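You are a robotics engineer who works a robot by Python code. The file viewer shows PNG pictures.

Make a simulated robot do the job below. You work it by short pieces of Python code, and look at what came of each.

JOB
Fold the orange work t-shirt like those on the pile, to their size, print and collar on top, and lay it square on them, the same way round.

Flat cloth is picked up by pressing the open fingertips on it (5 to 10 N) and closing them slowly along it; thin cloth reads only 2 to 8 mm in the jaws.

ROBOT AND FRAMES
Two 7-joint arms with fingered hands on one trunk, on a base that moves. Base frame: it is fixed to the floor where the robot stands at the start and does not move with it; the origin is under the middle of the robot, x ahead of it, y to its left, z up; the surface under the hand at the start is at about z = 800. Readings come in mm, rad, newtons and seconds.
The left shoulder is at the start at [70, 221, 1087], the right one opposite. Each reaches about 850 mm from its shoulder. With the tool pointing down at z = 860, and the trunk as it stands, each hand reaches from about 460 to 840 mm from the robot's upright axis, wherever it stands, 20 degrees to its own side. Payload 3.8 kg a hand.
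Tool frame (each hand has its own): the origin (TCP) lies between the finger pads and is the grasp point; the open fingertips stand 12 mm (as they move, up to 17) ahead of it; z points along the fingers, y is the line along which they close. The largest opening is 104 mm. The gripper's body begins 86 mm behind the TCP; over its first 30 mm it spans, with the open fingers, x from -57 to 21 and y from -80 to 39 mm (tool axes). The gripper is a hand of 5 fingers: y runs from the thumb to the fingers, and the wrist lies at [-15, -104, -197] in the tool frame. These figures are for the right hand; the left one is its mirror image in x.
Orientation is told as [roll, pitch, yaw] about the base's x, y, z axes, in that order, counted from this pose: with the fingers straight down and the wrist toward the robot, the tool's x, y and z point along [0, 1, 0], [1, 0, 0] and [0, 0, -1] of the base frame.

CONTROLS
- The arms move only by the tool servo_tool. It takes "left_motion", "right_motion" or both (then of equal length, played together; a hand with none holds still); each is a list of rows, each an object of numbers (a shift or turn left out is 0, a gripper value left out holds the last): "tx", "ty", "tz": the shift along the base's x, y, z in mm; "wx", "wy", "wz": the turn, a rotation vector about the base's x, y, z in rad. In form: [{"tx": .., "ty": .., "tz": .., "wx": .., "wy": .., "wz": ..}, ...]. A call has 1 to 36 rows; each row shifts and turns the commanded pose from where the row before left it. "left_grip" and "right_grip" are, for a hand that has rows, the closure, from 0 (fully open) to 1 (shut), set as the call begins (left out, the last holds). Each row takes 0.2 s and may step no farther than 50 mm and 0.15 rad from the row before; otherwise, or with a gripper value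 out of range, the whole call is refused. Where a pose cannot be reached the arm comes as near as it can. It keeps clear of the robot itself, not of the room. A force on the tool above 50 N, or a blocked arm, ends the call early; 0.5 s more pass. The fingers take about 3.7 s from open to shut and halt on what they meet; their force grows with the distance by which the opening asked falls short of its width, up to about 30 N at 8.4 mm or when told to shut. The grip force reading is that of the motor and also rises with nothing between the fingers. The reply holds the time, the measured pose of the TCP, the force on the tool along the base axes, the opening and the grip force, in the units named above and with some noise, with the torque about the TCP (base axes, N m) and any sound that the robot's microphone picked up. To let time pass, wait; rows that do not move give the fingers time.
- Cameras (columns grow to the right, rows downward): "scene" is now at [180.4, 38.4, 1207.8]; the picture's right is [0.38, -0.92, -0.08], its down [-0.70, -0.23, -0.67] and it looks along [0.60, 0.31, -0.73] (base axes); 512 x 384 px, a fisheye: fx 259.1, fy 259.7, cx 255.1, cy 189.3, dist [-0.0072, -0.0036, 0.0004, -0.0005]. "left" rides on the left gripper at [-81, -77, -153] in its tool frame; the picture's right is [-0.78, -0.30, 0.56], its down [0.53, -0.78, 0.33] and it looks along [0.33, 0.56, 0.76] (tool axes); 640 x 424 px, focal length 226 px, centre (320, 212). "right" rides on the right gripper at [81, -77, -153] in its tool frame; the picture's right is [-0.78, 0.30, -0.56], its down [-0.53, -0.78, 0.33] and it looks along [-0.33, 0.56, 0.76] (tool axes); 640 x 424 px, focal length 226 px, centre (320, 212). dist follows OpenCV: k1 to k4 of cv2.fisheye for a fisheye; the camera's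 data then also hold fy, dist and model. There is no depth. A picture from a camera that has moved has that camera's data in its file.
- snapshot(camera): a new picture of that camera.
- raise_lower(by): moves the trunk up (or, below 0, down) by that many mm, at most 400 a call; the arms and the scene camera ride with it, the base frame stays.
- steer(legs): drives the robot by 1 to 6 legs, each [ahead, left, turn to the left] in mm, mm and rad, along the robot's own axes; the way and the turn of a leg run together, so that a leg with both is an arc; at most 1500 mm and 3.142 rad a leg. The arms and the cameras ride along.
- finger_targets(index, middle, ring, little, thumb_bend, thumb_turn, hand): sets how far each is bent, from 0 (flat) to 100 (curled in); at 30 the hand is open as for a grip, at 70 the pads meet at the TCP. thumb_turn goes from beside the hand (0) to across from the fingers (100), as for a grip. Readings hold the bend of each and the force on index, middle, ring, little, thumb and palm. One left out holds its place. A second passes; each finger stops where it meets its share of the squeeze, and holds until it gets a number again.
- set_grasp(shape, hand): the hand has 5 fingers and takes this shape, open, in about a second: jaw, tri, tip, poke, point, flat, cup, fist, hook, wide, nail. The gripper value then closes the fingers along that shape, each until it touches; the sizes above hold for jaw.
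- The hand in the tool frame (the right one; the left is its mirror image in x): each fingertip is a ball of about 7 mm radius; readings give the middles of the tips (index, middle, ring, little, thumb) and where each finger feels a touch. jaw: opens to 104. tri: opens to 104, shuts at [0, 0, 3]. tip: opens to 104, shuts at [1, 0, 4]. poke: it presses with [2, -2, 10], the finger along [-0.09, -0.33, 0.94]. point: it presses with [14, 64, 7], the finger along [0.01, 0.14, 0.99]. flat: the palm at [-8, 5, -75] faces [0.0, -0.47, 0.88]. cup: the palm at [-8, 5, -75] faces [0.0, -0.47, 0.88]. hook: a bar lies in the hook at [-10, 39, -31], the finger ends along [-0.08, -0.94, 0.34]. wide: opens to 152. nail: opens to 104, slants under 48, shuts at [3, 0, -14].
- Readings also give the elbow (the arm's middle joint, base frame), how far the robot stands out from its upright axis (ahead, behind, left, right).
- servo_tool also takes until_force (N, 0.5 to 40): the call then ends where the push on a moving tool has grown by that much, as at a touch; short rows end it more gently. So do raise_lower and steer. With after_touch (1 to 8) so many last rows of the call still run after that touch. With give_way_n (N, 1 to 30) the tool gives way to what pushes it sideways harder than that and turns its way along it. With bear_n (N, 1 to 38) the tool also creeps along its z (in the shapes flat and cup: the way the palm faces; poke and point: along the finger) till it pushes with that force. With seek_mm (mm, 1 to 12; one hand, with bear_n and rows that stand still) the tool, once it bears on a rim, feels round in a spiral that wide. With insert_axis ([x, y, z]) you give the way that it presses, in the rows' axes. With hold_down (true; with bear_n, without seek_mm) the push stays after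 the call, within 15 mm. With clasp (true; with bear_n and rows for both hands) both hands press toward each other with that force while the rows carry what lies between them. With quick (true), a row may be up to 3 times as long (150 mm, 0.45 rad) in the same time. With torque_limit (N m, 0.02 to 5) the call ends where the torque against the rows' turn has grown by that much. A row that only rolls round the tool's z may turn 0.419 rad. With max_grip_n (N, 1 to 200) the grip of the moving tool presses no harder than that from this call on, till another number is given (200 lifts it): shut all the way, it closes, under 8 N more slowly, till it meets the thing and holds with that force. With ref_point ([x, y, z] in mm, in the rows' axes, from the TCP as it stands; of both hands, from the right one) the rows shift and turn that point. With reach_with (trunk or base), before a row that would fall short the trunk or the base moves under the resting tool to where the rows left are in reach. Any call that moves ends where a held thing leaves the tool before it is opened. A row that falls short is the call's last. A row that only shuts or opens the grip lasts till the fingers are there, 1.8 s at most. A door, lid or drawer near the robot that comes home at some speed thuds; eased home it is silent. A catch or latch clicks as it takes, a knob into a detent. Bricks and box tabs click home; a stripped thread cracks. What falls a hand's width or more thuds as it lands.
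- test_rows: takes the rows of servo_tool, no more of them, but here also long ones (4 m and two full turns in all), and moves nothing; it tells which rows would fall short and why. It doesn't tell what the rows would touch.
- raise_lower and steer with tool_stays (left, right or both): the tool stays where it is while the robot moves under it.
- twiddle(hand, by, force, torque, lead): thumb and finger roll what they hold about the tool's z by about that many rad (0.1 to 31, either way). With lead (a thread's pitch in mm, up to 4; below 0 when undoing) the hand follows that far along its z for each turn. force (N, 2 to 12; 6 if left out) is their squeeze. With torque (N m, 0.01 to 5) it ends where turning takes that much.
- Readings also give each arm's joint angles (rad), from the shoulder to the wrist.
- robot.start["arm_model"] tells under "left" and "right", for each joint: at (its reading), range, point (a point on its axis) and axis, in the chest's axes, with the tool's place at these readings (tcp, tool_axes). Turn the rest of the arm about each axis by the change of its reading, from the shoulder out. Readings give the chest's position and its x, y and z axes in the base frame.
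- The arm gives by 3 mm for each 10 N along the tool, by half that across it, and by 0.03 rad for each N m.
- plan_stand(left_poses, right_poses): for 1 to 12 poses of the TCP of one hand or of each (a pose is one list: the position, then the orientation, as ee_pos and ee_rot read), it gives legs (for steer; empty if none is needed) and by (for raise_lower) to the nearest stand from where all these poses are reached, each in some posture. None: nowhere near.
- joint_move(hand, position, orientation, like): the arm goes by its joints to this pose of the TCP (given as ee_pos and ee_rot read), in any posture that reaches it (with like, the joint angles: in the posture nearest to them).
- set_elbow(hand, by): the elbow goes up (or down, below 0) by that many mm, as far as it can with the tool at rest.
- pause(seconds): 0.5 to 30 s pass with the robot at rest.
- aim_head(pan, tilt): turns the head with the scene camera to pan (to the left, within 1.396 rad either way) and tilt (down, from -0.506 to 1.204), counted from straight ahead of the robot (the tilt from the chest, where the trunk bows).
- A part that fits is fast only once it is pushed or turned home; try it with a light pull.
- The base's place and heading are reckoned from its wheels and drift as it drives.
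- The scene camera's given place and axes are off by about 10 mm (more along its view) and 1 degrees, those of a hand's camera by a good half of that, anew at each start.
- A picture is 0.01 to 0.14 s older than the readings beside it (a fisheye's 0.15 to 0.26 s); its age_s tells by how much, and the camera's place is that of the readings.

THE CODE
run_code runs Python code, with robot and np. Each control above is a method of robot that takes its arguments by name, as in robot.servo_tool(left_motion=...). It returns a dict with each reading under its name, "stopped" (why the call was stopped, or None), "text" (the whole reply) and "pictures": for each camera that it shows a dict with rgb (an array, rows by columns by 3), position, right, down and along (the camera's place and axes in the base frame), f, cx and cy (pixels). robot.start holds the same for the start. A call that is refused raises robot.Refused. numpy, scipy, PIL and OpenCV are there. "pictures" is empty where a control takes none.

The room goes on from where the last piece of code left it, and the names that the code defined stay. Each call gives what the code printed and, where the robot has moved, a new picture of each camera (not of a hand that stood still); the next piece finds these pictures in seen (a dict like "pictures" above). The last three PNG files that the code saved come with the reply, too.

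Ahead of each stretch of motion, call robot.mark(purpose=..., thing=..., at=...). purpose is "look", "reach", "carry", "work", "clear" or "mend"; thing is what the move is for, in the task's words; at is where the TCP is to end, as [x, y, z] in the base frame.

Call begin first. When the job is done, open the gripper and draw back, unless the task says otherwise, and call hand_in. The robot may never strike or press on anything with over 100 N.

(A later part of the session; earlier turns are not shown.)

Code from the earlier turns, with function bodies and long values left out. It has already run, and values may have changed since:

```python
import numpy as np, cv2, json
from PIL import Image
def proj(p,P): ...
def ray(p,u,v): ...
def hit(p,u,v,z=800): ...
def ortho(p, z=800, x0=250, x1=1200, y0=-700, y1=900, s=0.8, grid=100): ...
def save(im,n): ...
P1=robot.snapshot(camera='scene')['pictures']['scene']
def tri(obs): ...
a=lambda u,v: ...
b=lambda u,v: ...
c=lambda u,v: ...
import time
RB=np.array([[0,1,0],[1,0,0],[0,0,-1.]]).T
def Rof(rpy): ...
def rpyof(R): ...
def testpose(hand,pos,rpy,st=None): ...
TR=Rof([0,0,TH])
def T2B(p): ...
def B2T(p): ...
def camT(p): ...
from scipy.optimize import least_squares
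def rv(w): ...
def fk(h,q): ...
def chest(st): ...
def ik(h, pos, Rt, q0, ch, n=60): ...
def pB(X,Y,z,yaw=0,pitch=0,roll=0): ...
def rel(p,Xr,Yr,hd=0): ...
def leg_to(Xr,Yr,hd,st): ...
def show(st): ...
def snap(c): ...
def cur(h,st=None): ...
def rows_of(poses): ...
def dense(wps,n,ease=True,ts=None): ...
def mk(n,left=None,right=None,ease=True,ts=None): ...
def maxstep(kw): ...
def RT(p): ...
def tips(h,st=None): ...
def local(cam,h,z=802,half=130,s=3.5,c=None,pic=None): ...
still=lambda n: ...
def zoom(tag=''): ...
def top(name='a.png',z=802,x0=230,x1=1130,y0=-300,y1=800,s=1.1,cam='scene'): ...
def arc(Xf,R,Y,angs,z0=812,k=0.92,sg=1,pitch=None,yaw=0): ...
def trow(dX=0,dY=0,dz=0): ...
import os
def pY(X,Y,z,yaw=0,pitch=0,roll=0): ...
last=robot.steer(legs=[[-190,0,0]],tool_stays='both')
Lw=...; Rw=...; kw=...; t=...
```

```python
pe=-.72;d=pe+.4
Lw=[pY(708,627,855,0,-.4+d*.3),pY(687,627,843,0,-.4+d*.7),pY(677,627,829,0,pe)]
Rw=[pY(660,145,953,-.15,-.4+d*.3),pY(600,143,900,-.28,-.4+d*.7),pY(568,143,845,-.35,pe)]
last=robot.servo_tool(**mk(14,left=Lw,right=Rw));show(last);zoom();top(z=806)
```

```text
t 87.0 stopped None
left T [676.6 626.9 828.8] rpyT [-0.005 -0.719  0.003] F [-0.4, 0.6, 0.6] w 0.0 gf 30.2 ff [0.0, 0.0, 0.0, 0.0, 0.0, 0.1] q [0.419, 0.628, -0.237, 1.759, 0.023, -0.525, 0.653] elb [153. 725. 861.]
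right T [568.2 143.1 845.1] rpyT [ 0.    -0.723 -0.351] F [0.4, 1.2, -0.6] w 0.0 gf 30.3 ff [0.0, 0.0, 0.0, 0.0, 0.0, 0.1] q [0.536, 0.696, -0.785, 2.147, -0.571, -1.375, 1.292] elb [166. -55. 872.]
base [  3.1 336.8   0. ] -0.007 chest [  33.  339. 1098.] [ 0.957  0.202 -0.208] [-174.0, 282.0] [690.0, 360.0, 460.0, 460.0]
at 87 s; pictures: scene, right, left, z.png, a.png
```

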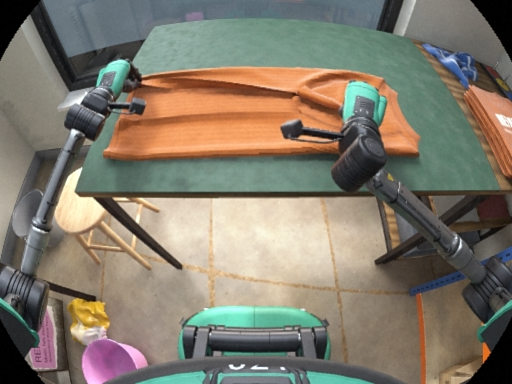

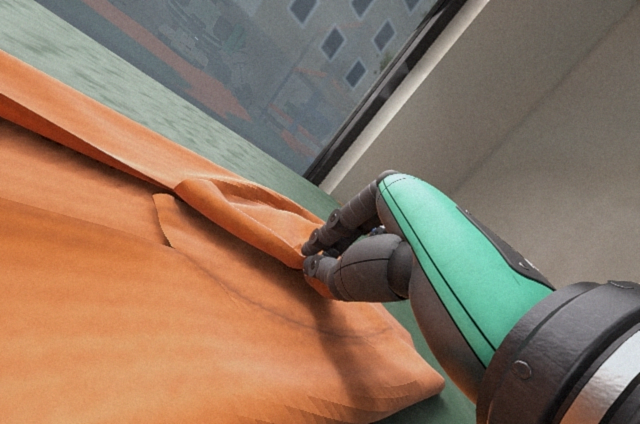

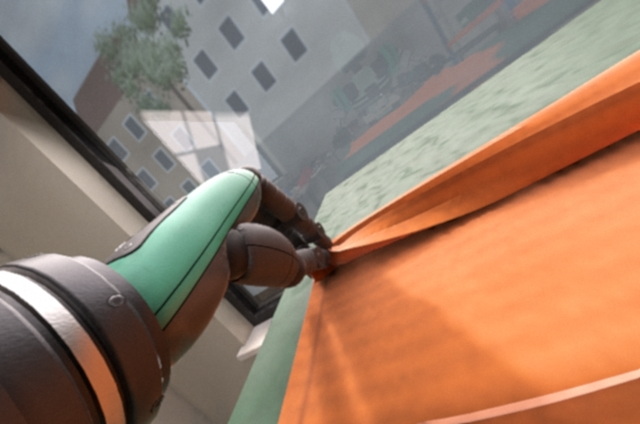

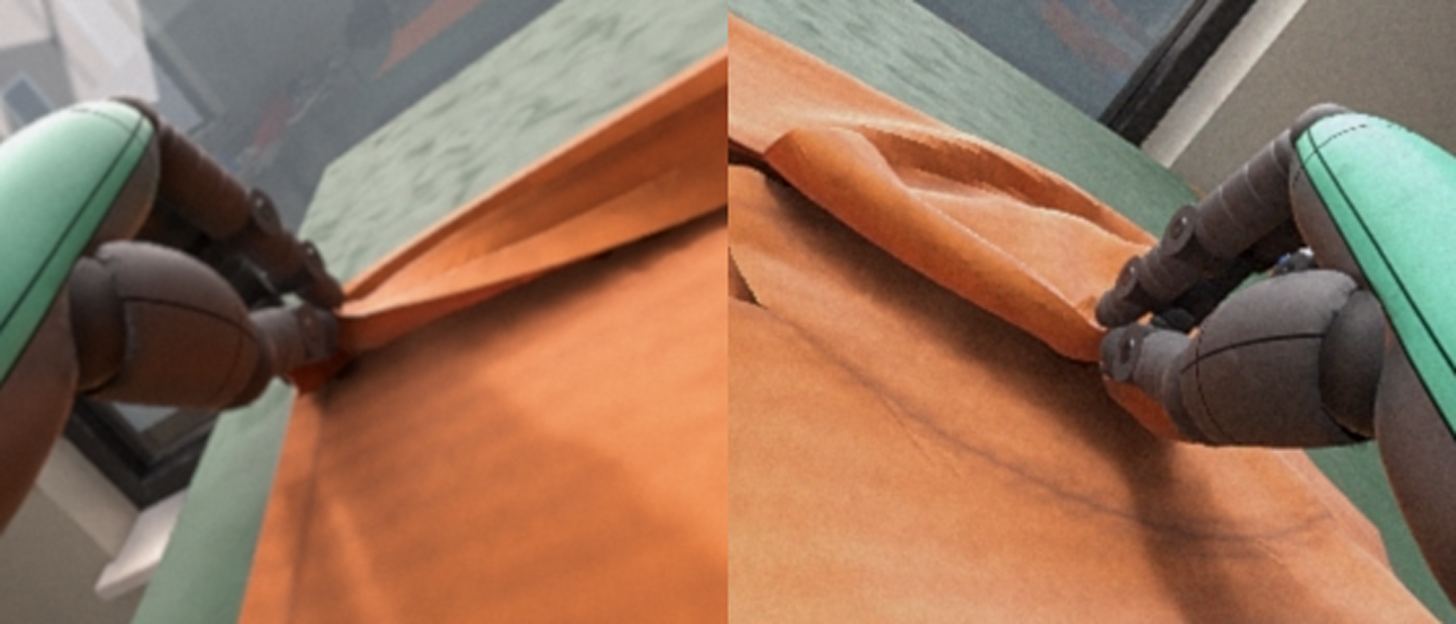

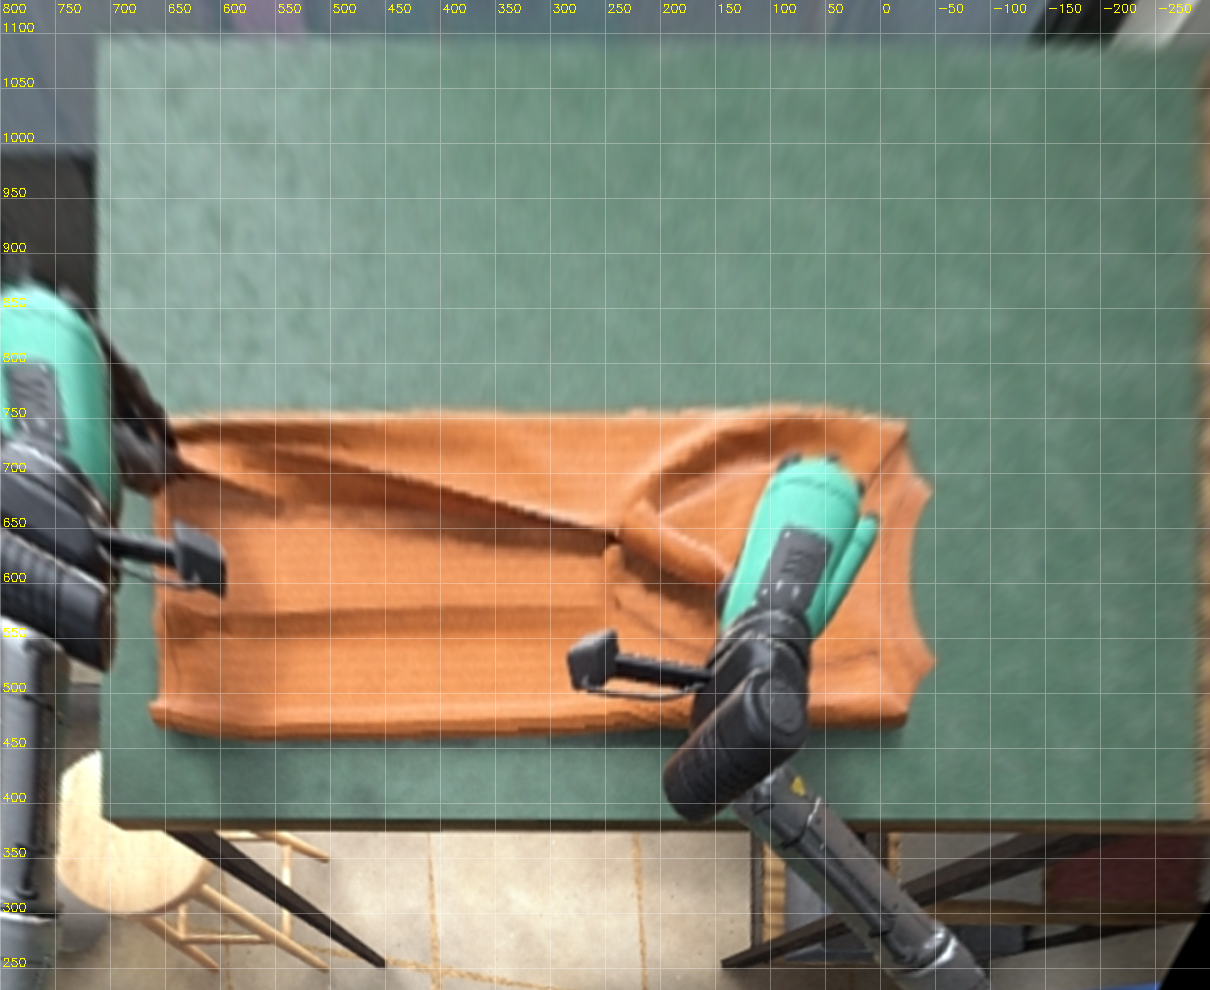

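```python
robot.mark(purpose="clear",thing="far side of the t-shirt",at=pB(540,150,920)[:3])
last=robot.servo_tool(left_motion=[trow(0,0,0)]*2+[trow(0,0,1)]*5+still(1),right_motion=still(8),left_grip=.6,right_grip=.6);show(last);zoom()
```

```text
t 89.9 stopped None
left T [676.1 627.3 833.8] rpyT [-0.005 -0.719  0.005] F [-0.5, 1.1, 0.3] w 42.3 gf 0.0 ff [0.0, 0.0, 0.0, 0.0, 0.0, 0.0] q [0.424, 0.637, -0.237, 1.768, 0.031, -0.538, 0.651] elb [153. 727. 863.]
right T [568.2 143.4 845.2] rpyT [-0.    -0.721 -0.351] F [0.4, 0.9, -0.5] w 42.6 gf 0.2 ff [0.0, 0.1, 0.1, 0.0, 0.0, 0.0] q [0.538, 0.696, -0.785, 2.147, -0.571, -1.375, 1.29] elb [166. -55. 872.]
base [  3.1 336.8   0. ] -0.007 chest [  33.  339. 1098.] [ 0.957  0.202 -0.208] [-174.0, 282.0] [710.0, 360.0, 460.0, 460.0]
at 90 s; pictures: scene, right, left, z.png
```

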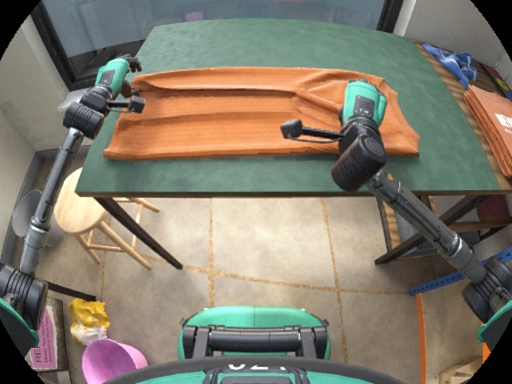

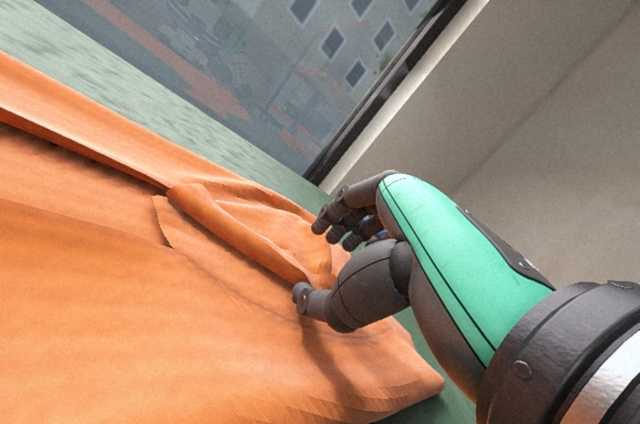

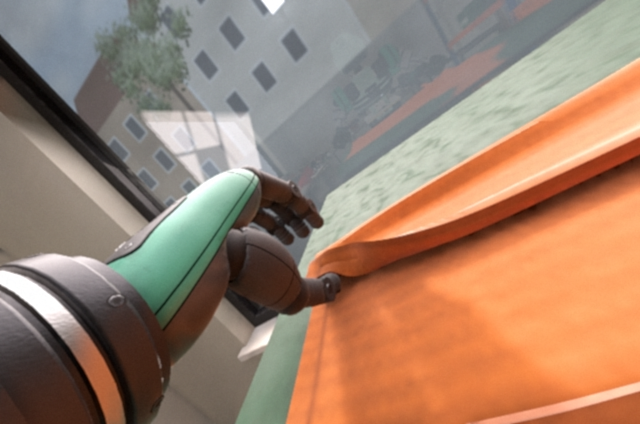

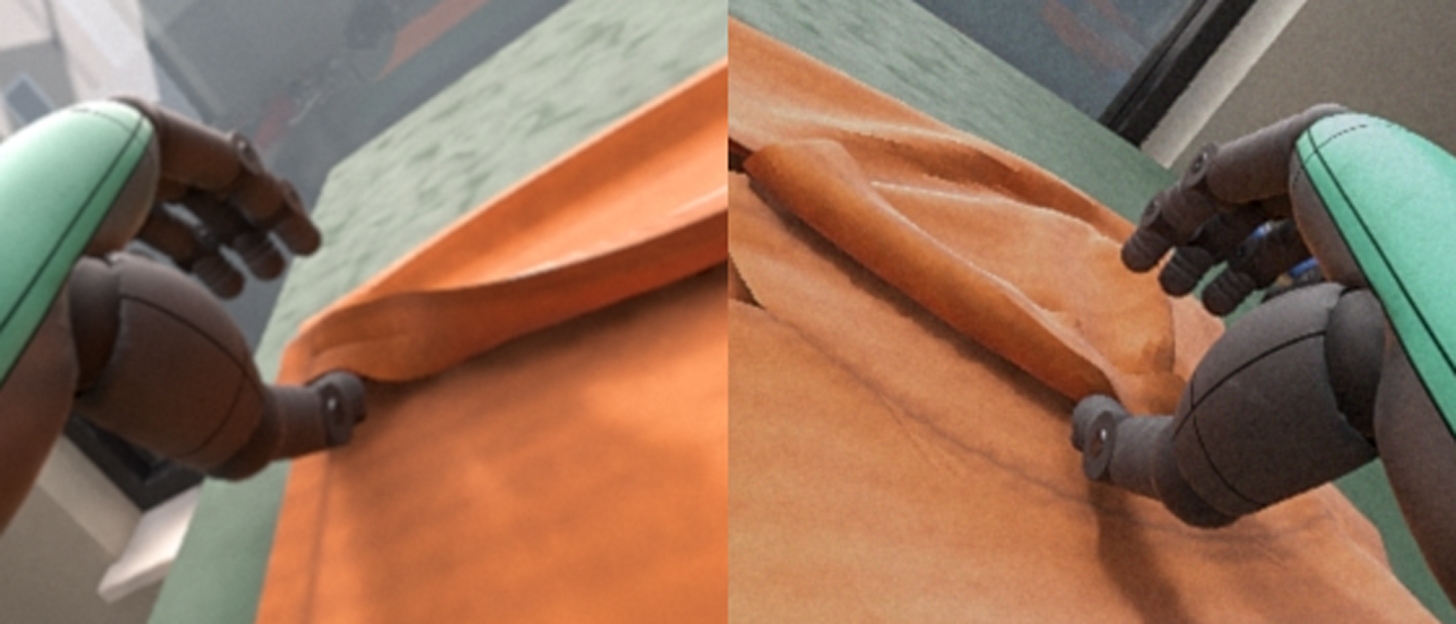

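```python
Lw=[pY(640,627,838,0,-.68),pY(610,630,870,0,-.45),pY(600,640,915,0,-.15)]
Rw=[pY(535,155,849,-.35,-.68),pY(520,165,885,-.25,-.45),pY(560,190,950,0,-.15)]
kw=mk(11,left=Lw,right=Rw);print(maxstep(kw))
t=robot.test_rows(**kw)['text'].split('\n');print(t[0])
if t[0].startswith('every'):
    last=robot.servo_tool(**kw);show(last);top(z=808)
```

```text
{'left_motion': (np.float64(16.2), np.float64(0.092)), 'right_motion': (np.float64(22.5), np.float64(0.12))}
every row is in reach
t 93.1 stopped None
left T [600.8 639.2 915.5] rpyT [ 0.002 -0.154 -0.002] F [-0.1, 0.0, 0.3] w 42.3 gf 0.1 ff [0.1, 0.0, 0.1, 0.0, 0.0, 0.0] q [0.787, 0.897, -0.304, 1.92, 0.738, -1.37, 0.471] elb [202. 781. 947.]
right T [559.7 189.8 949.9] rpyT [ 0.004 -0.147  0.   ] F [0.1, 0.6, 0.0] w 42.6 gf 0.0 ff [0.0, 0.0, 0.1, 0.0, 0.0, 0.1] q [0.96, 0.529, -0.504, 2.091, 0.449, -1.752, 0.672] elb [266. -19. 918.]
base [  3.1 336.8   0. ] -0.007 chest [  33.  339. 1098.] [ 0.957  0.202 -0.208] [-174.0, 282.0] [660.0, 360.0, 520.0, 430.0]
at 93 s; pictures: scene, right, left, a.png
```

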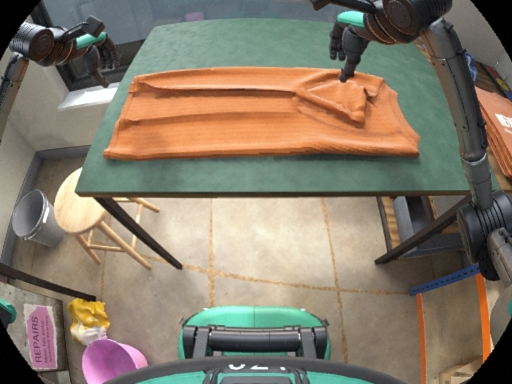

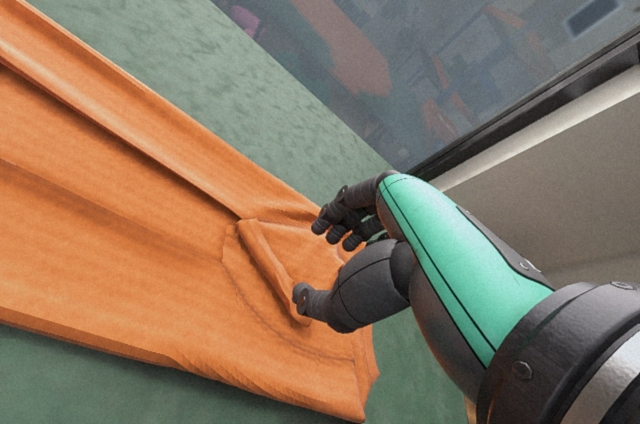

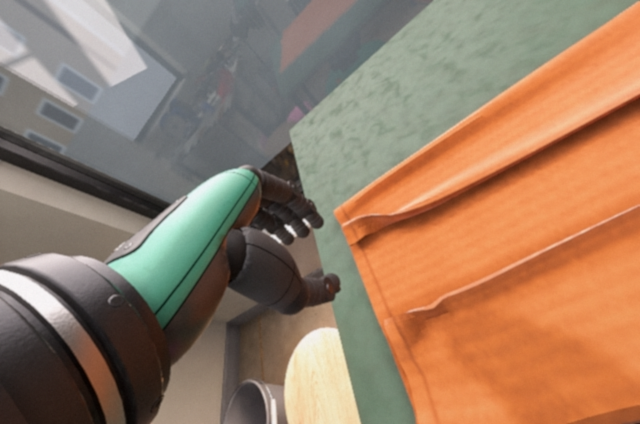

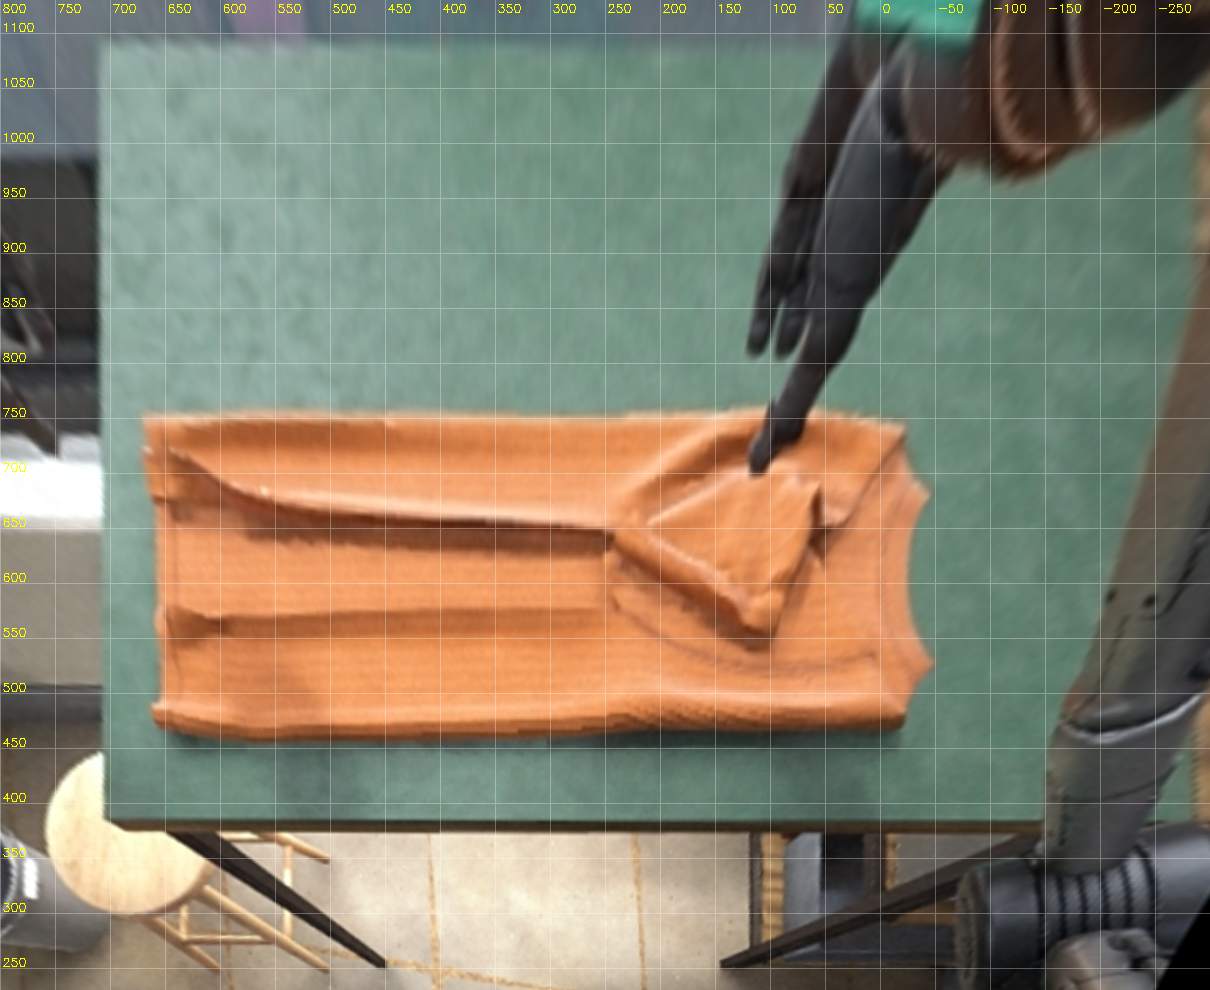

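```python
Lc=snap('left');Rc=snap('right');Sc5=snap('scene')
save(ortho(camT(Lc),z=806,x0=430,x1=790,y0=300,y1=700,s=2.8,grid=20),'a.png')
save(ortho(camT(Rc),z=812,x0=430,x1=790,y0=-70,y1=400,s=2.6,grid=20),'b.png')
save(cv2.resize(np.vstack([Lc['rgb'][130:330,320:560],Rc['rgb'][170:370,160:400]]),None,fx=3,fy=3,interpolation=cv2.INTER_CUBIC),'c.png')
print(B2T(Lc['position']),B2T(Rc['position']))
```

```text
[ 501.37971997  557.99944122 1055.4       ] [ 461.72987287  271.46891994 1089.9       ]
at 93 s; pictures: a.png, b.png, c.png
```

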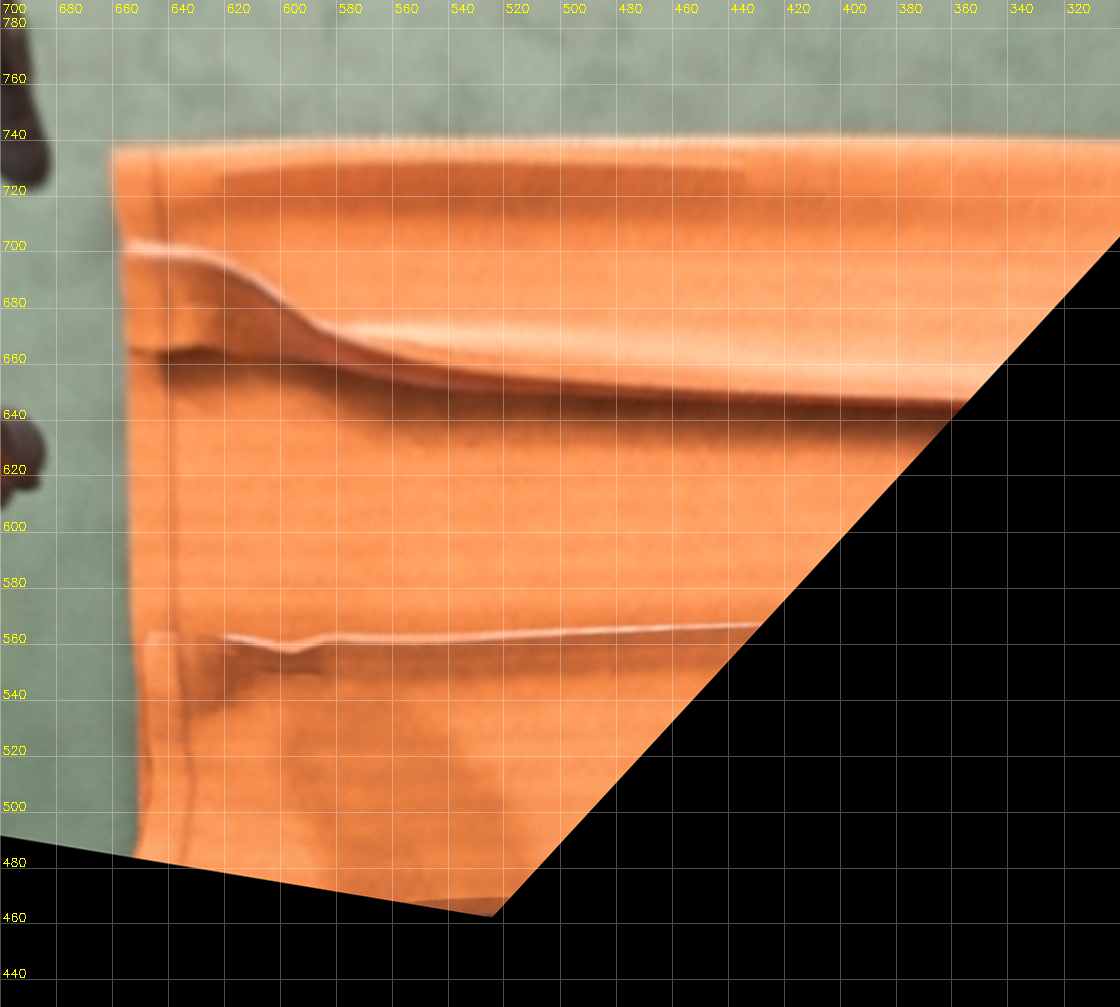

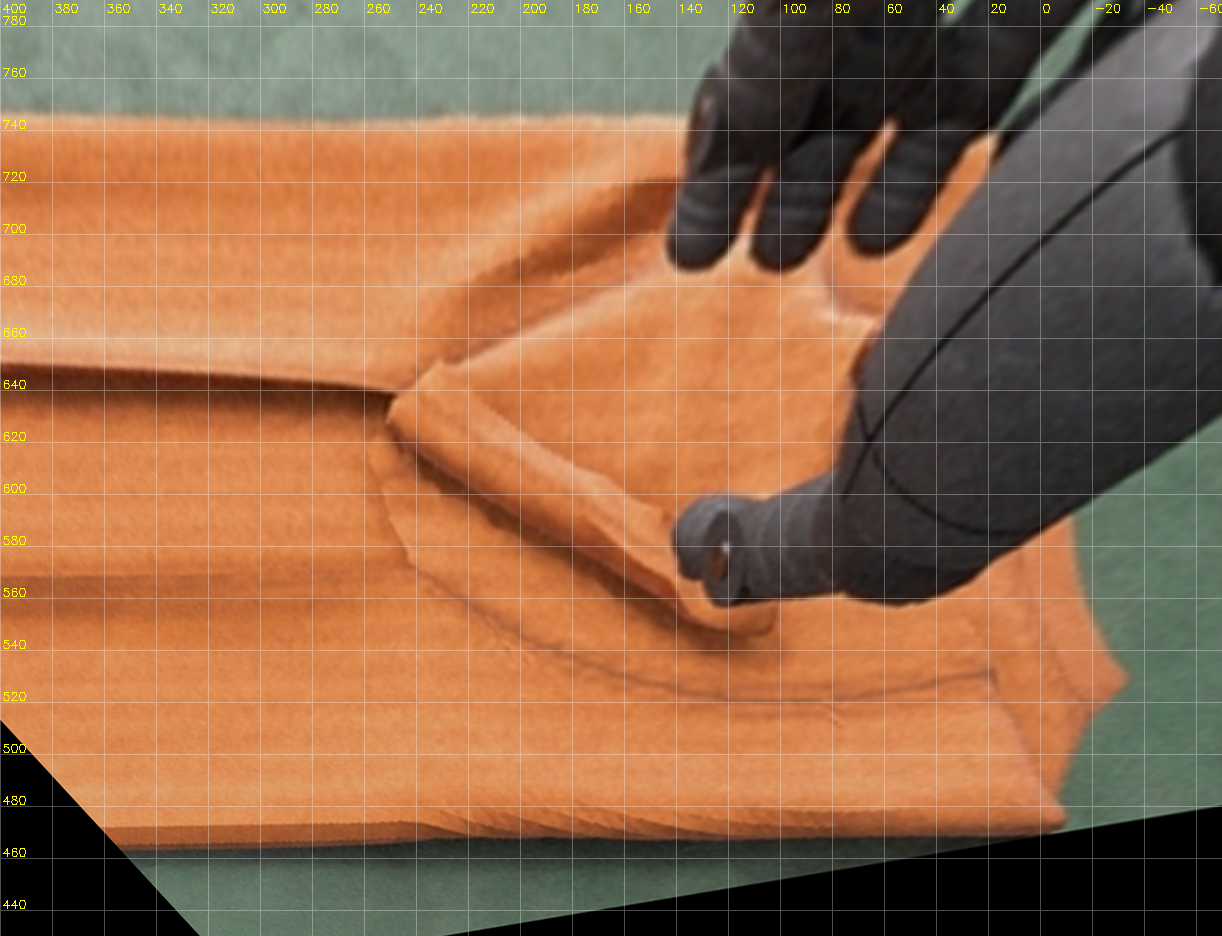

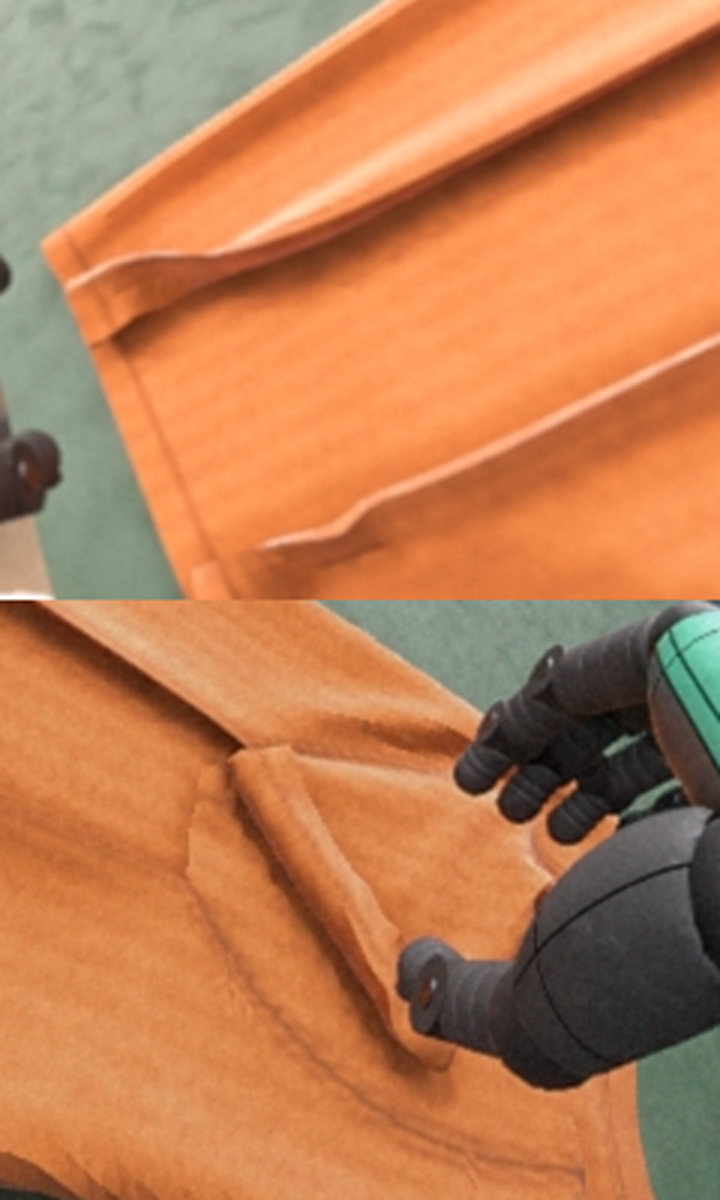

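```python
show(last)
Sc5=snap('scene')
save(cv2.resize(Sc5['rgb'][200:384,340:512],None,fx=5,fy=5,interpolation=cv2.INTER_CUBIC),'a.png')
save(cv2.resize(P1['rgb'][230:384,190:360],None,fx=5,fy=5,interpolation=cv2.INTER_CUBIC),'b.png')
save(ortho(camT(Sc5),z=0,x0=-300,x1=700,y0=-800,y1=900,s=0.75,grid=100),'c.png')
print(sorted(os.listdir('pics'))[-12:])
```

```text
t 93.1 stopped None
left T [600.8 639.2 915.5] rpyT [ 0.002 -0.154 -0.002] F [-0.1, 0.0, 0.3] w 42.3 gf 0.1 ff [0.1, 0.0, 0.1, 0.0, 0.0, 0.0] q [0.787, 0.897, -0.304, 1.92, 0.738, -1.37, 0.471] elb [202. 781. 947.]
right T [559.7 189.8 949.9] rpyT [ 0.004 -0.147  0.   ] F [0.1, 0.6, 0.0] w 42.6 gf 0.0 ff [0.0, 0.0, 0.1, 0.0, 0.0, 0.1] q [0.96, 0.529, -0.504, 2.091, 0.449, -1.752, 0.672] elb [266. -19. 918.]
base [  3.1 336.8   0. ] -0.007 chest [  33.  339. 1098.] [ 0.957  0.202 -0.208] [-174.0, 282.0] [660.0, 360.0, 520.0, 430.0]
['141_right.json', '141_right.png', '141_scene.json', '141_scene.png', '142_left.json', '142_left.png', '143_right.json', '143_right.png', '144_scene.json', '144_scene.png', '145_scene.json', '145_scene.png']
at 93 s; pictures: a.png, b.png, c.png
```

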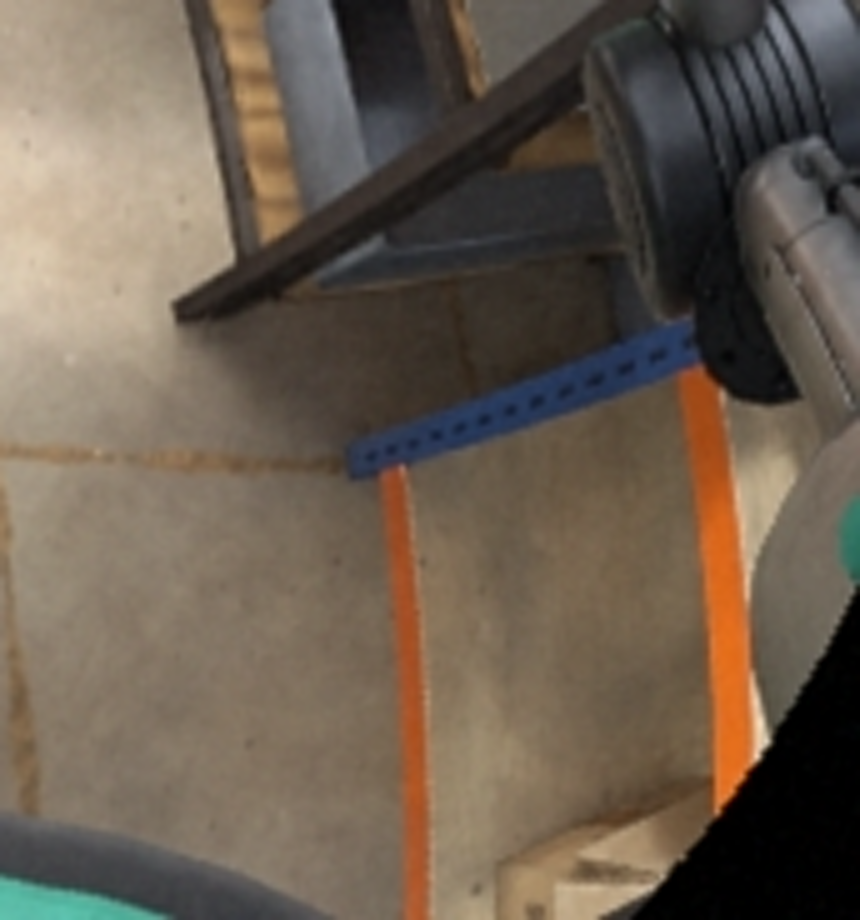

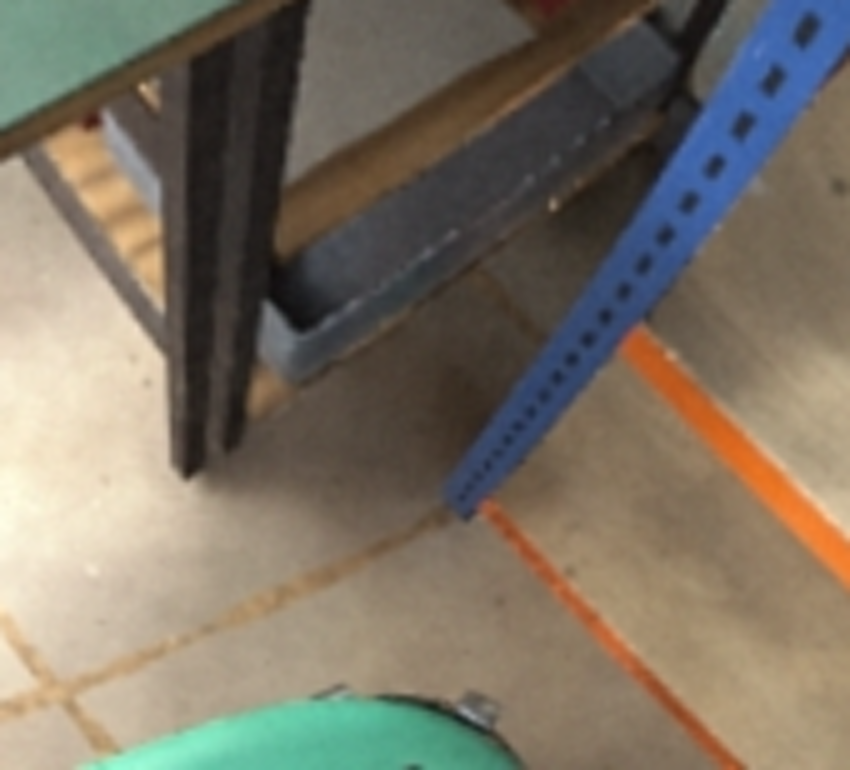

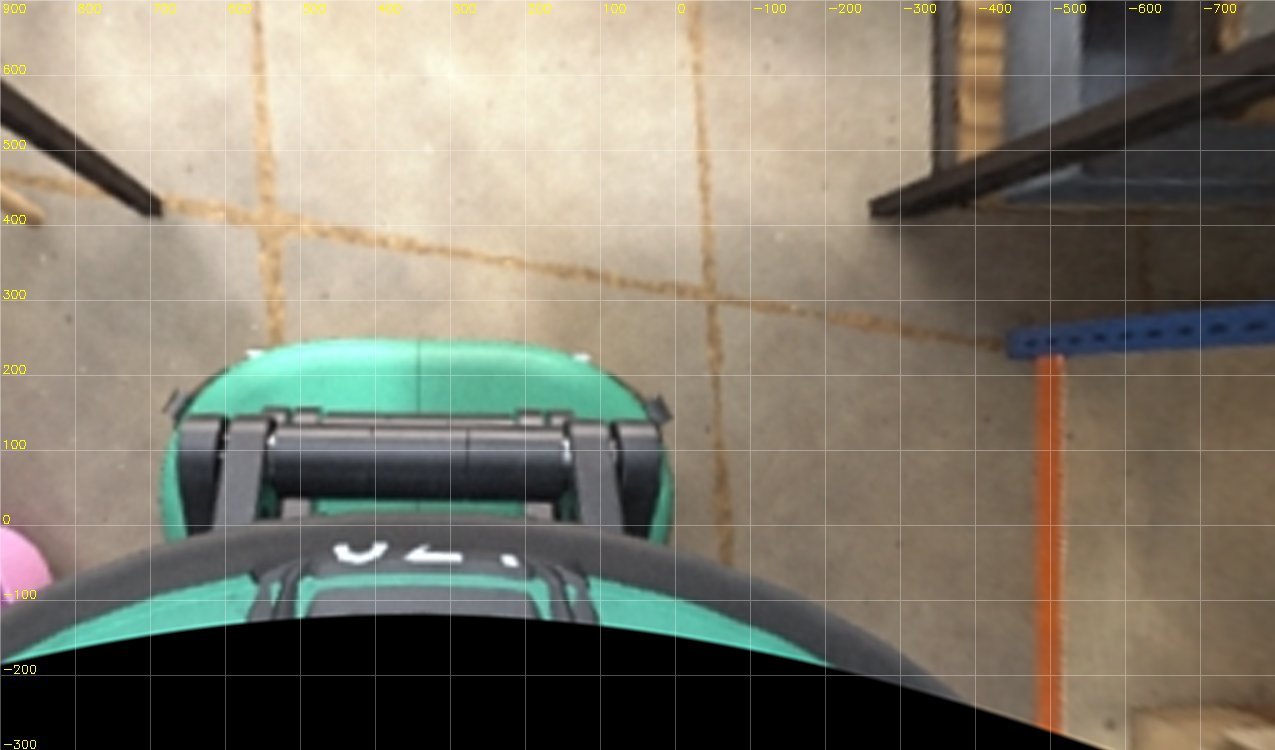

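```python
def chestT(Xr,Yr,hd,lift):
    fx=np.interp(lift,[-100,0,140,285],[60,29,-14,-60]);z=np.interp(lift,[-100,0,140,285],[995,1098,1241,1388]);tl=np.interp(lift,[-100,0,140,285],[.32,.209,.057,-.1])
    Rz=Rof([0,0,hd]);return np.array([Xr,Yr,0])+Rz@np.array([fx,0,z]),Rz@Rof([0,tl,0])
def segd(a,b,c,d):
    t=np.linspace(0,1,12)[:,None];A=a+(b-a)*t;v=d-c;L=v@v
    u=np.clip((A-c)@v/L,0,1)[:,None] if L>1e-9 else 0*t
    return np.linalg.norm(A-(c+u*v),axis=1).min()
def caps(h,P,pos,Rt):
    sx=1 if h=='right' else -1
    T=lambda x,y,z:pos+Rt@np.array([sx*x,y,z])
    return dict(up=(P[1],P[3],52),el=(P[3],P[3],75),fo=(P[3],P[5],40),wr=(P[5],P[5],52),ha=(P[5],T(-15,-20,-90),42),fi=(T(-15,20,-70),T(-10,8,-20),34),cam=(T(81,-77,-160),T(40,-80,-165),30))
def shelfd(C):
    m=1e9
    for a,b,r in C.values():
        A=a+(b-a)*np.linspace(0,1,14)[:,None]
        dx=A[:,0]-262;dy=A[:,1]+440
        d=np.where((dx<0)&(dy<0),np.maximum(dx,dy),np.hypot(np.maximum(dx,0),np.maximum(dy,0)))
        m=min(m,d.min()-r)
    return m
def selfd(A,B): return min(segd(a,b,c,d)-r-s for a,b,r in A.values() for c,d,s in B.values())
def headd(C,ch):
    hc=ch[0]+ch[1]@np.array([70,0,150.])
    return min(segd(a,b,hc,hc)-r-100 for k,(a,b,r) in C.items() if k!='up')
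rng=np.random.default_rng(0)
def sols(h,pos,Rt,ch,n=10):
    out=[]
    for i in range(n):
        q0=np.array([rng.uniform(0,2),rng.uniform(0,1.8),rng.uniform(-1.3,.8),rng.uniform(.8,2),rng.uniform(-.8,1.6),-1.2,rng.uniform(-1,1.5)])
        q,ep,er,P=ik(h,pos,Rt,q0,ch,40)
        if ep<2 and er<.02 and q[5]<0: out.append((q,P,caps(h,P,np.array(pos,float),Rt)))
    return out
def RTt(yaw,pitch=0,roll=0): return Rof([0,0,yaw])@Rof([0,pitch,0])@Rof([roll,0,0])@RB
def evalpair(L,R,ch,n=8):
    SL=sols('left',L[0],L[1],ch,n)
    if not SL: return None
    SR=sols('right',R[0],R[1],ch,n)
    best=None
    for ql,Pl,Cl in SL:
        hl=headd(Cl,ch)
        for qr,Pr,Cr in SR:
            v=(shelfd(Cr),selfd(Cl,Cr),min(hl,headd(Cr,ch)));s=min(v[0],v[1]+25,v[2]+25)
            if best is None or s>best[0]: best=(s,np.round(v),ql.round(2),qr.round(2),Pl[3].round(),Pr[3].round())
    return best
t0=time.time()
for lift in (140,285):
  for Xr,Yr,hd in [(190,-30,-.44),(190,40,-.44),(190,100,-.44),(190,40,-.2),(190,-30,-.2),(120,40,-.44),(190,100,-.7)]:
    ch=chestT(Xr,Yr,hd,lift)
    b=evalpair(([455,-392,1165],RTt(-1.57)),([455,-555,1165],RTt(-1.4)),ch)
    e=evalpair(([750,-392,875],RTt(-1.57)),([750,-555,875],RTt(-1.4)),ch,4)
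    print(lift,Xr,Yr,hd,b,'END',None if e is None else e[1])
print(time.time()-t0)
```

```text
140 190 -30 -0.44 (np.float64(13.602378575159548), array([108., -11., 150.]), array([ 1.58, -0.02, -1.17,  1.52,  1.27, -1.36,  0.36]), array([ 0.97, -0.27,  0.36,  1.98, -1.02, -1.96, -0.  ]), array([ 557.,    5., 1238.]), array([ 367., -281., 1088.])) END None
140 190 40 -0.44 (np.float64(15.289821972439668), array([108., -10., 114.]), array([ 1.75, -0.22, -1.33,  1.13,  1.44, -1.19,  0.25]), array([ 1.05, -0.11,  0.45,  1.8 , -0.86, -1.91,  0.02]), array([ 517.,   28., 1281.]), array([ 360., -264., 1101.])) END None
140 190 100 -0.44 None END None
140 190 40 -0.2 None END None
140 190 -30 -0.2 (np.float64(-15.905883150142259), array([108., -41., 116.]), array([ 1.65, -0.28, -1.22,  1.31,  1.37, -1.28,  0.2 ]), array([ 1.11, -0.31,  0.67,  2.16, -1.24, -1.8 , -0.25]), array([ 505.,   22., 1255.]), array([ 438., -233., 1119.])) END None
140 120 40 -0.44 (np.float64(29.949436332522012), array([ 98.,   5., 122.]), array([ 1.66, -0.24, -1.16,  0.94,  1.34, -1.26,  0.02]), array([ 1.18, -0.23,  0.52,  1.55, -1.  , -1.74,  0.13]), array([ 447.,   24., 1259.]), array([ 316., -239., 1138.])) END None
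140 190 100 -0.7 (np.float64(-1.2549394154200115), array([ -1.,  42., 147.]), array([ 1.6 , -0.15, -1.1 ,  1.05,  1.13, -1.34,  0.26]), array([ 1.36,  0.63, -0.72,  1.32,  0.52, -1.81,  0.91]), array([ 525.,   15., 1245.]), array([ 155., -362., 1194.])) END None
285 190 -30 -0.44 (np.float64(37.91230634170044), array([ 65.,  13., 230.]), array([ 1.14,  0.  , -1.29,  1.42,  1.06, -1.15,  0.21]), array([ 0.43, -0.12,  0.26,  1.87, -0.66, -1.76,  0.4 ]), array([ 506.,   35., 1304.]), array([ 244., -270., 1156.])) END None
285 190 40 -0.44 (np.float64(23.23975992730952), array([ 23.,  34., 127.]), array([ 1.64, -0.28, -1.92,  0.99,  1.87, -0.69,  0.1 ]), array([ 0.46,  0.39,  0.05,  1.67, -0.14, -1.79,  0.71]), array([ 464.,   35., 1428.]), array([ 181., -325., 1179.])) END None
285 190 100 -0.44 None END None
285 190 40 -0.2 None END None
285 190 -30 -0.2 (np.float64(-165.17049231812734), array([-165.,   42.,  191.]), array([ 1.  , -0.31, -1.16,  1.21,  0.95, -1.23, -0.05]), array([-0.01,  1.38, -0.1 ,  2.08,  0.76, -1.73,  1.64]), array([ 431.,   29., 1280.]), array([ 103., -530., 1338.])) END None
285 120 40 -0.44 (np.float64(32.573792187189866), array([ 56.,   8., 165.]), array([ 1.14, -0.37, -0.96,  0.7 ,  0.96, -1.12, -0.26]), array([ 0.69,  0.03,  0.25,  1.39, -0.56, -1.61,  0.53]), array([ 372.,   25., 1323.]), array([ 205., -262., 1206.])) END None
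285 190 100 -0.7 (np.float64(35.900008310829506), array([ 36.,  20., 188.]), array([ 1.18, -0.22, -1.11,  0.84,  0.96, -1.09,  0.07]), array([ 0.87,  0.35, -0.38,  1.11,  0.08, -1.52,  0.78]), array([ 467.,   40., 1324.]), array([ 161., -283., 1259.])) END None
2.2684214115142822
at 93 s; pictures: none, as the robot has not moved
```

```python
def reachm(h,pos,Rt,ch):
    sx=1 if h=='right' else -1
    w=np.array(pos)+Rt@np.array([-15*sx,-104.5,-197]);s=ch[0]+ch[1]@np.array([39.7,-221*sx,0]);return round(np.linalg.norm(w-s))
for lift in (0,-60,140):
  for Xr,Yr,hd in [(190,-30,-.44),(190,-60,-.35),(170,-70,-.35),(200,-70,-.25),(150,-70,-.45),(220,-20,-.4)]:
    ch=chestT(Xr,Yr,hd,lift)
    print(lift,Xr,Yr,hd,'L',[reachm('left',[750,-392,875],RTt(y,0,r),ch) for y,r in ((-1.57,0),(-1.57,.3),(-1.57,-.3),(-1.2,0),(-.8,0),(0,0))],'R',[reachm('right',[750,-555,875],RTt(y,0,r),ch) for y,r in ((-1.57,0),(-1.57,.3),(-1.57,-.3),(-1.2,0),(-.8,0),(0,0))])
# base outline
for p,pts in ((Sc5,[(255,307),(215,308),(195,316),(183,322),(179,345),(326,322),(331,345)]),):
    for z in (100,300): print(z,[ (B2T(hit(p,u,v,z))-[3,337,0])[:2].round().tolist() for u,v in pts])
```

```text
0 190 -30 -0.44 L [600, 560, 642, 575, 564, 599] R [609, 555, 665, 578, 560, 579]
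0 190 -60 -0.35 L [600, 558, 643, 573, 561, 593] R [580, 525, 637, 548, 528, 545]
0 170 -70 -0.35 L [608, 565, 652, 580, 566, 596] R [596, 541, 654, 564, 543, 557]
0 200 -70 -0.25 L [608, 567, 652, 582, 569, 600] R [545, 491, 602, 514, 494, 511]
0 150 -70 -0.45 L [600, 556, 645, 572, 557, 585] R [639, 583, 696, 606, 584, 596]
0 220 -20 -0.4 L [596, 559, 636, 572, 563, 602] R [575, 522, 631, 545, 528, 552]
-60 190 -30 -0.44 L [585, 545, 625, 560, 550, 586] R [593, 537, 648, 562, 543, 563]
-60 190 -60 -0.35 L [585, 544, 626, 559, 547, 580] R [563, 507, 620, 532, 512, 529]
-60 170 -70 -0.35 L [592, 550, 635, 566, 552, 583] R [580, 524, 637, 548, 527, 541]
-60 200 -70 -0.25 L [594, 553, 636, 568, 556, 589] R [529, 473, 585, 498, 478, 496]
-60 150 -70 -0.45 L [584, 540, 628, 556, 542, 571] R [623, 566, 679, 590, 568, 580]
-60 220 -20 -0.4 L [581, 544, 620, 558, 550, 590] R [559, 504, 614, 529, 512, 536]
140 190 -30 -0.44 L [661, 623, 705, 636, 624, 655] R [672, 623, 727, 642, 624, 643]
140 190 -60 -0.35 L [660, 620, 706, 633, 620, 648] R [643, 594, 699, 613, 594, 609]
140 170 -70 -0.35 L [668, 627, 715, 641, 626, 652] R [660, 610, 716, 629, 608, 621]
140 200 -70 -0.25 L [667, 626, 713, 640, 626, 653] R [610, 561, 666, 580, 560, 576]
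140 150 -70 -0.45 L [662, 620, 709, 634, 619, 644] R [700, 650, 756, 669, 648, 660]
140 220 -20 -0.4 L [656, 619, 698, 632, 622, 656] R [639, 591, 694, 611, 594, 616]
100 [[233.0, 1.0], [226.0, 165.0], [187.0, 248.0], [157.0, 299.0], [55.0, 313.0], [153.0, -292.0], [51.0, -310.0]]
300 [[222.0, 1.0], [216.0, 135.0], [184.0, 203.0], [159.0, 244.0], [76.0, 256.0], [157.0, -239.0], [73.0, -253.0]]
at 93 s; pictures: none, as the robot has not moved
```

```python
import glob
fs=sorted(glob.glob('pics/*_right.json'),key=lambda f:int(os.path.basename(f).split('_')[0]))
def loadpic(f):
    j=json.load(open(f));j={k:(np.array(v) if isinstance(v,list) else v) for k,v in j.items()};j['rgb']=np.array(Image.open(f[:-4]+'png').convert('RGB'));return j
print(json.load(open(fs[0])))
for f in fs:
    j=json.load(open(f))
    if 'position' in j: print(f,B2T(j['position']).round(),end=' | ')
```

```text
{'position': [485.9, 134.1, 1212.7], 'right': [0.2893, -0.7783, 0.5572], 'down': [-0.776, -0.5315, -0.3395], 'along': [0.5604, -0.3342, -0.7578], 'f': 225.8, 'cx': 320.0, 'cy': 212.0, 'age_s': 0.03}
pics/000_right.json [ 503.   28. 1213.] | pics/001_right.json [ 503.   28. 1213.] | pics/004_right.json [ 503.   28. 1213.] | pics/016_right.json [ 503.   28. 1213.] | pics/029_right.json [ 503.   28. 1213.] | pics/032_right.json [ 503.   28. 1213.] | pics/037_right.json [ 469.  470. 1351.] | pics/039_right.json [ 469.  470. 1351.] | pics/041_right.json [ 469.  470. 1351.] | pics/044_right.json [ 345.  127. 1017.] | pics/046_right.json [ 345.  127. 1017.] | pics/049_right.json [344. 126. 968.] | pics/052_right.json [345. 126. 969.] | pics/053_right.json [345. 126. 969.] | pics/056_right.json [ 337.  133. 1004.] | pics/058_right.json [ 337.  133. 1004.] | pics/062_right.json [ 223.  191. 1005.]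 | pics/064_right.json [ 223.  191. 1005.] | pics/069_right.json [ 464.  191. 1132.] | pics/071_right.json [ 464.  191. 1132.] | pics/075_right.json [708. 191. 985.] | pics/077_right.json [708. 191. 985.] | pics/081_right.json [ 680.  193. 1069.] | pics/084_right.json [ 680.  193. 1069.] | pics/089_right.json [447. 195. 961.] | pics/090_right.json [447. 195. 961.] | pics/093_right.json [447. 195. 959.] | pics/095_right.json [447. 195. 959.] | pics/099_right.json [447. 195. 960.] | pics/101_right.json [447. 195. 960.] | pics/106_right.json [ 643.  207. 1056.] | pics/111_right.json [ 832.  195. 1014.] | pics/112_right.json [ 832.  195. 1014.] | pics/117_right.json [822. 193. 969.] | pics/119_right.json [822. 193. 969.] | pics/123_right.json [ 612.  228. 1084.] | pics/125_right.json [ 613.  228. 1084.] | pics/128_right.json [ 614.  230. 1083.] | pics/131_right.json [447. 275. 909.] | pics/133_right.json [447. 275. 909.] | pics/136_right.json [447. 275. 909.] | pics/137_right.json [447. 275. 909.] | pics/141_right.json [ 462.  271. 1090.] | pics/143_right.json [ 462.  271. 1090.] |
at 93 s; pictures: none, as the robot has not moved
```

```python
pr=camT(loadpic('pics/069_right.json'))
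print(np.round(pr['position']))
def sym(p,a,b,Yc):
    o=p['position'];ra=ray(p,*a);rb=ray(p,*b)
    f=lambda v:np.r_[proj(p,[v[0],Yc-v[2],v[1]])-a,proj(p,[v[0],Yc+v[2],v[1]])-b]
    s=least_squares(f,[250,600,120]);return s.x.round(),s.fun.round(1)
print('joint',sym(pr,(168,264),(52,210),338.5))
print('base front',sym(pr,(226,258),(57,180),338.5))
save(cv2.resize(pr['rgb'][160:424,0:280],None,fx=4,fy=4,interpolation=cv2.INTER_CUBIC),'a.png')
ps=camT(Sc5)
for z in (350,450,550,650): print(z,(hit(ps,186,330,z)-[3,337,0]).round(),(hit(ps,324,330,z)-[3,337,0]).round())
```

```text
[ 464.  191. 1132.]
joint (array([269., 519., 115.]), array([ 0.2, -0.3, -0.1,  0.3]))
base front (array([282., 299., 245.]), array([-1.7,  3.3,  1.3, -2.6]))
350 [134. 220. 350.] [ 131. -217.  350.]
450 [139. 194. 450.] [ 136. -191.  450.]
550 [143. 168. 550.] [ 141. -165.  550.]
650 [147. 142. 650.] [ 145. -140.  650.]
at 93 s; pictures: a.png
```

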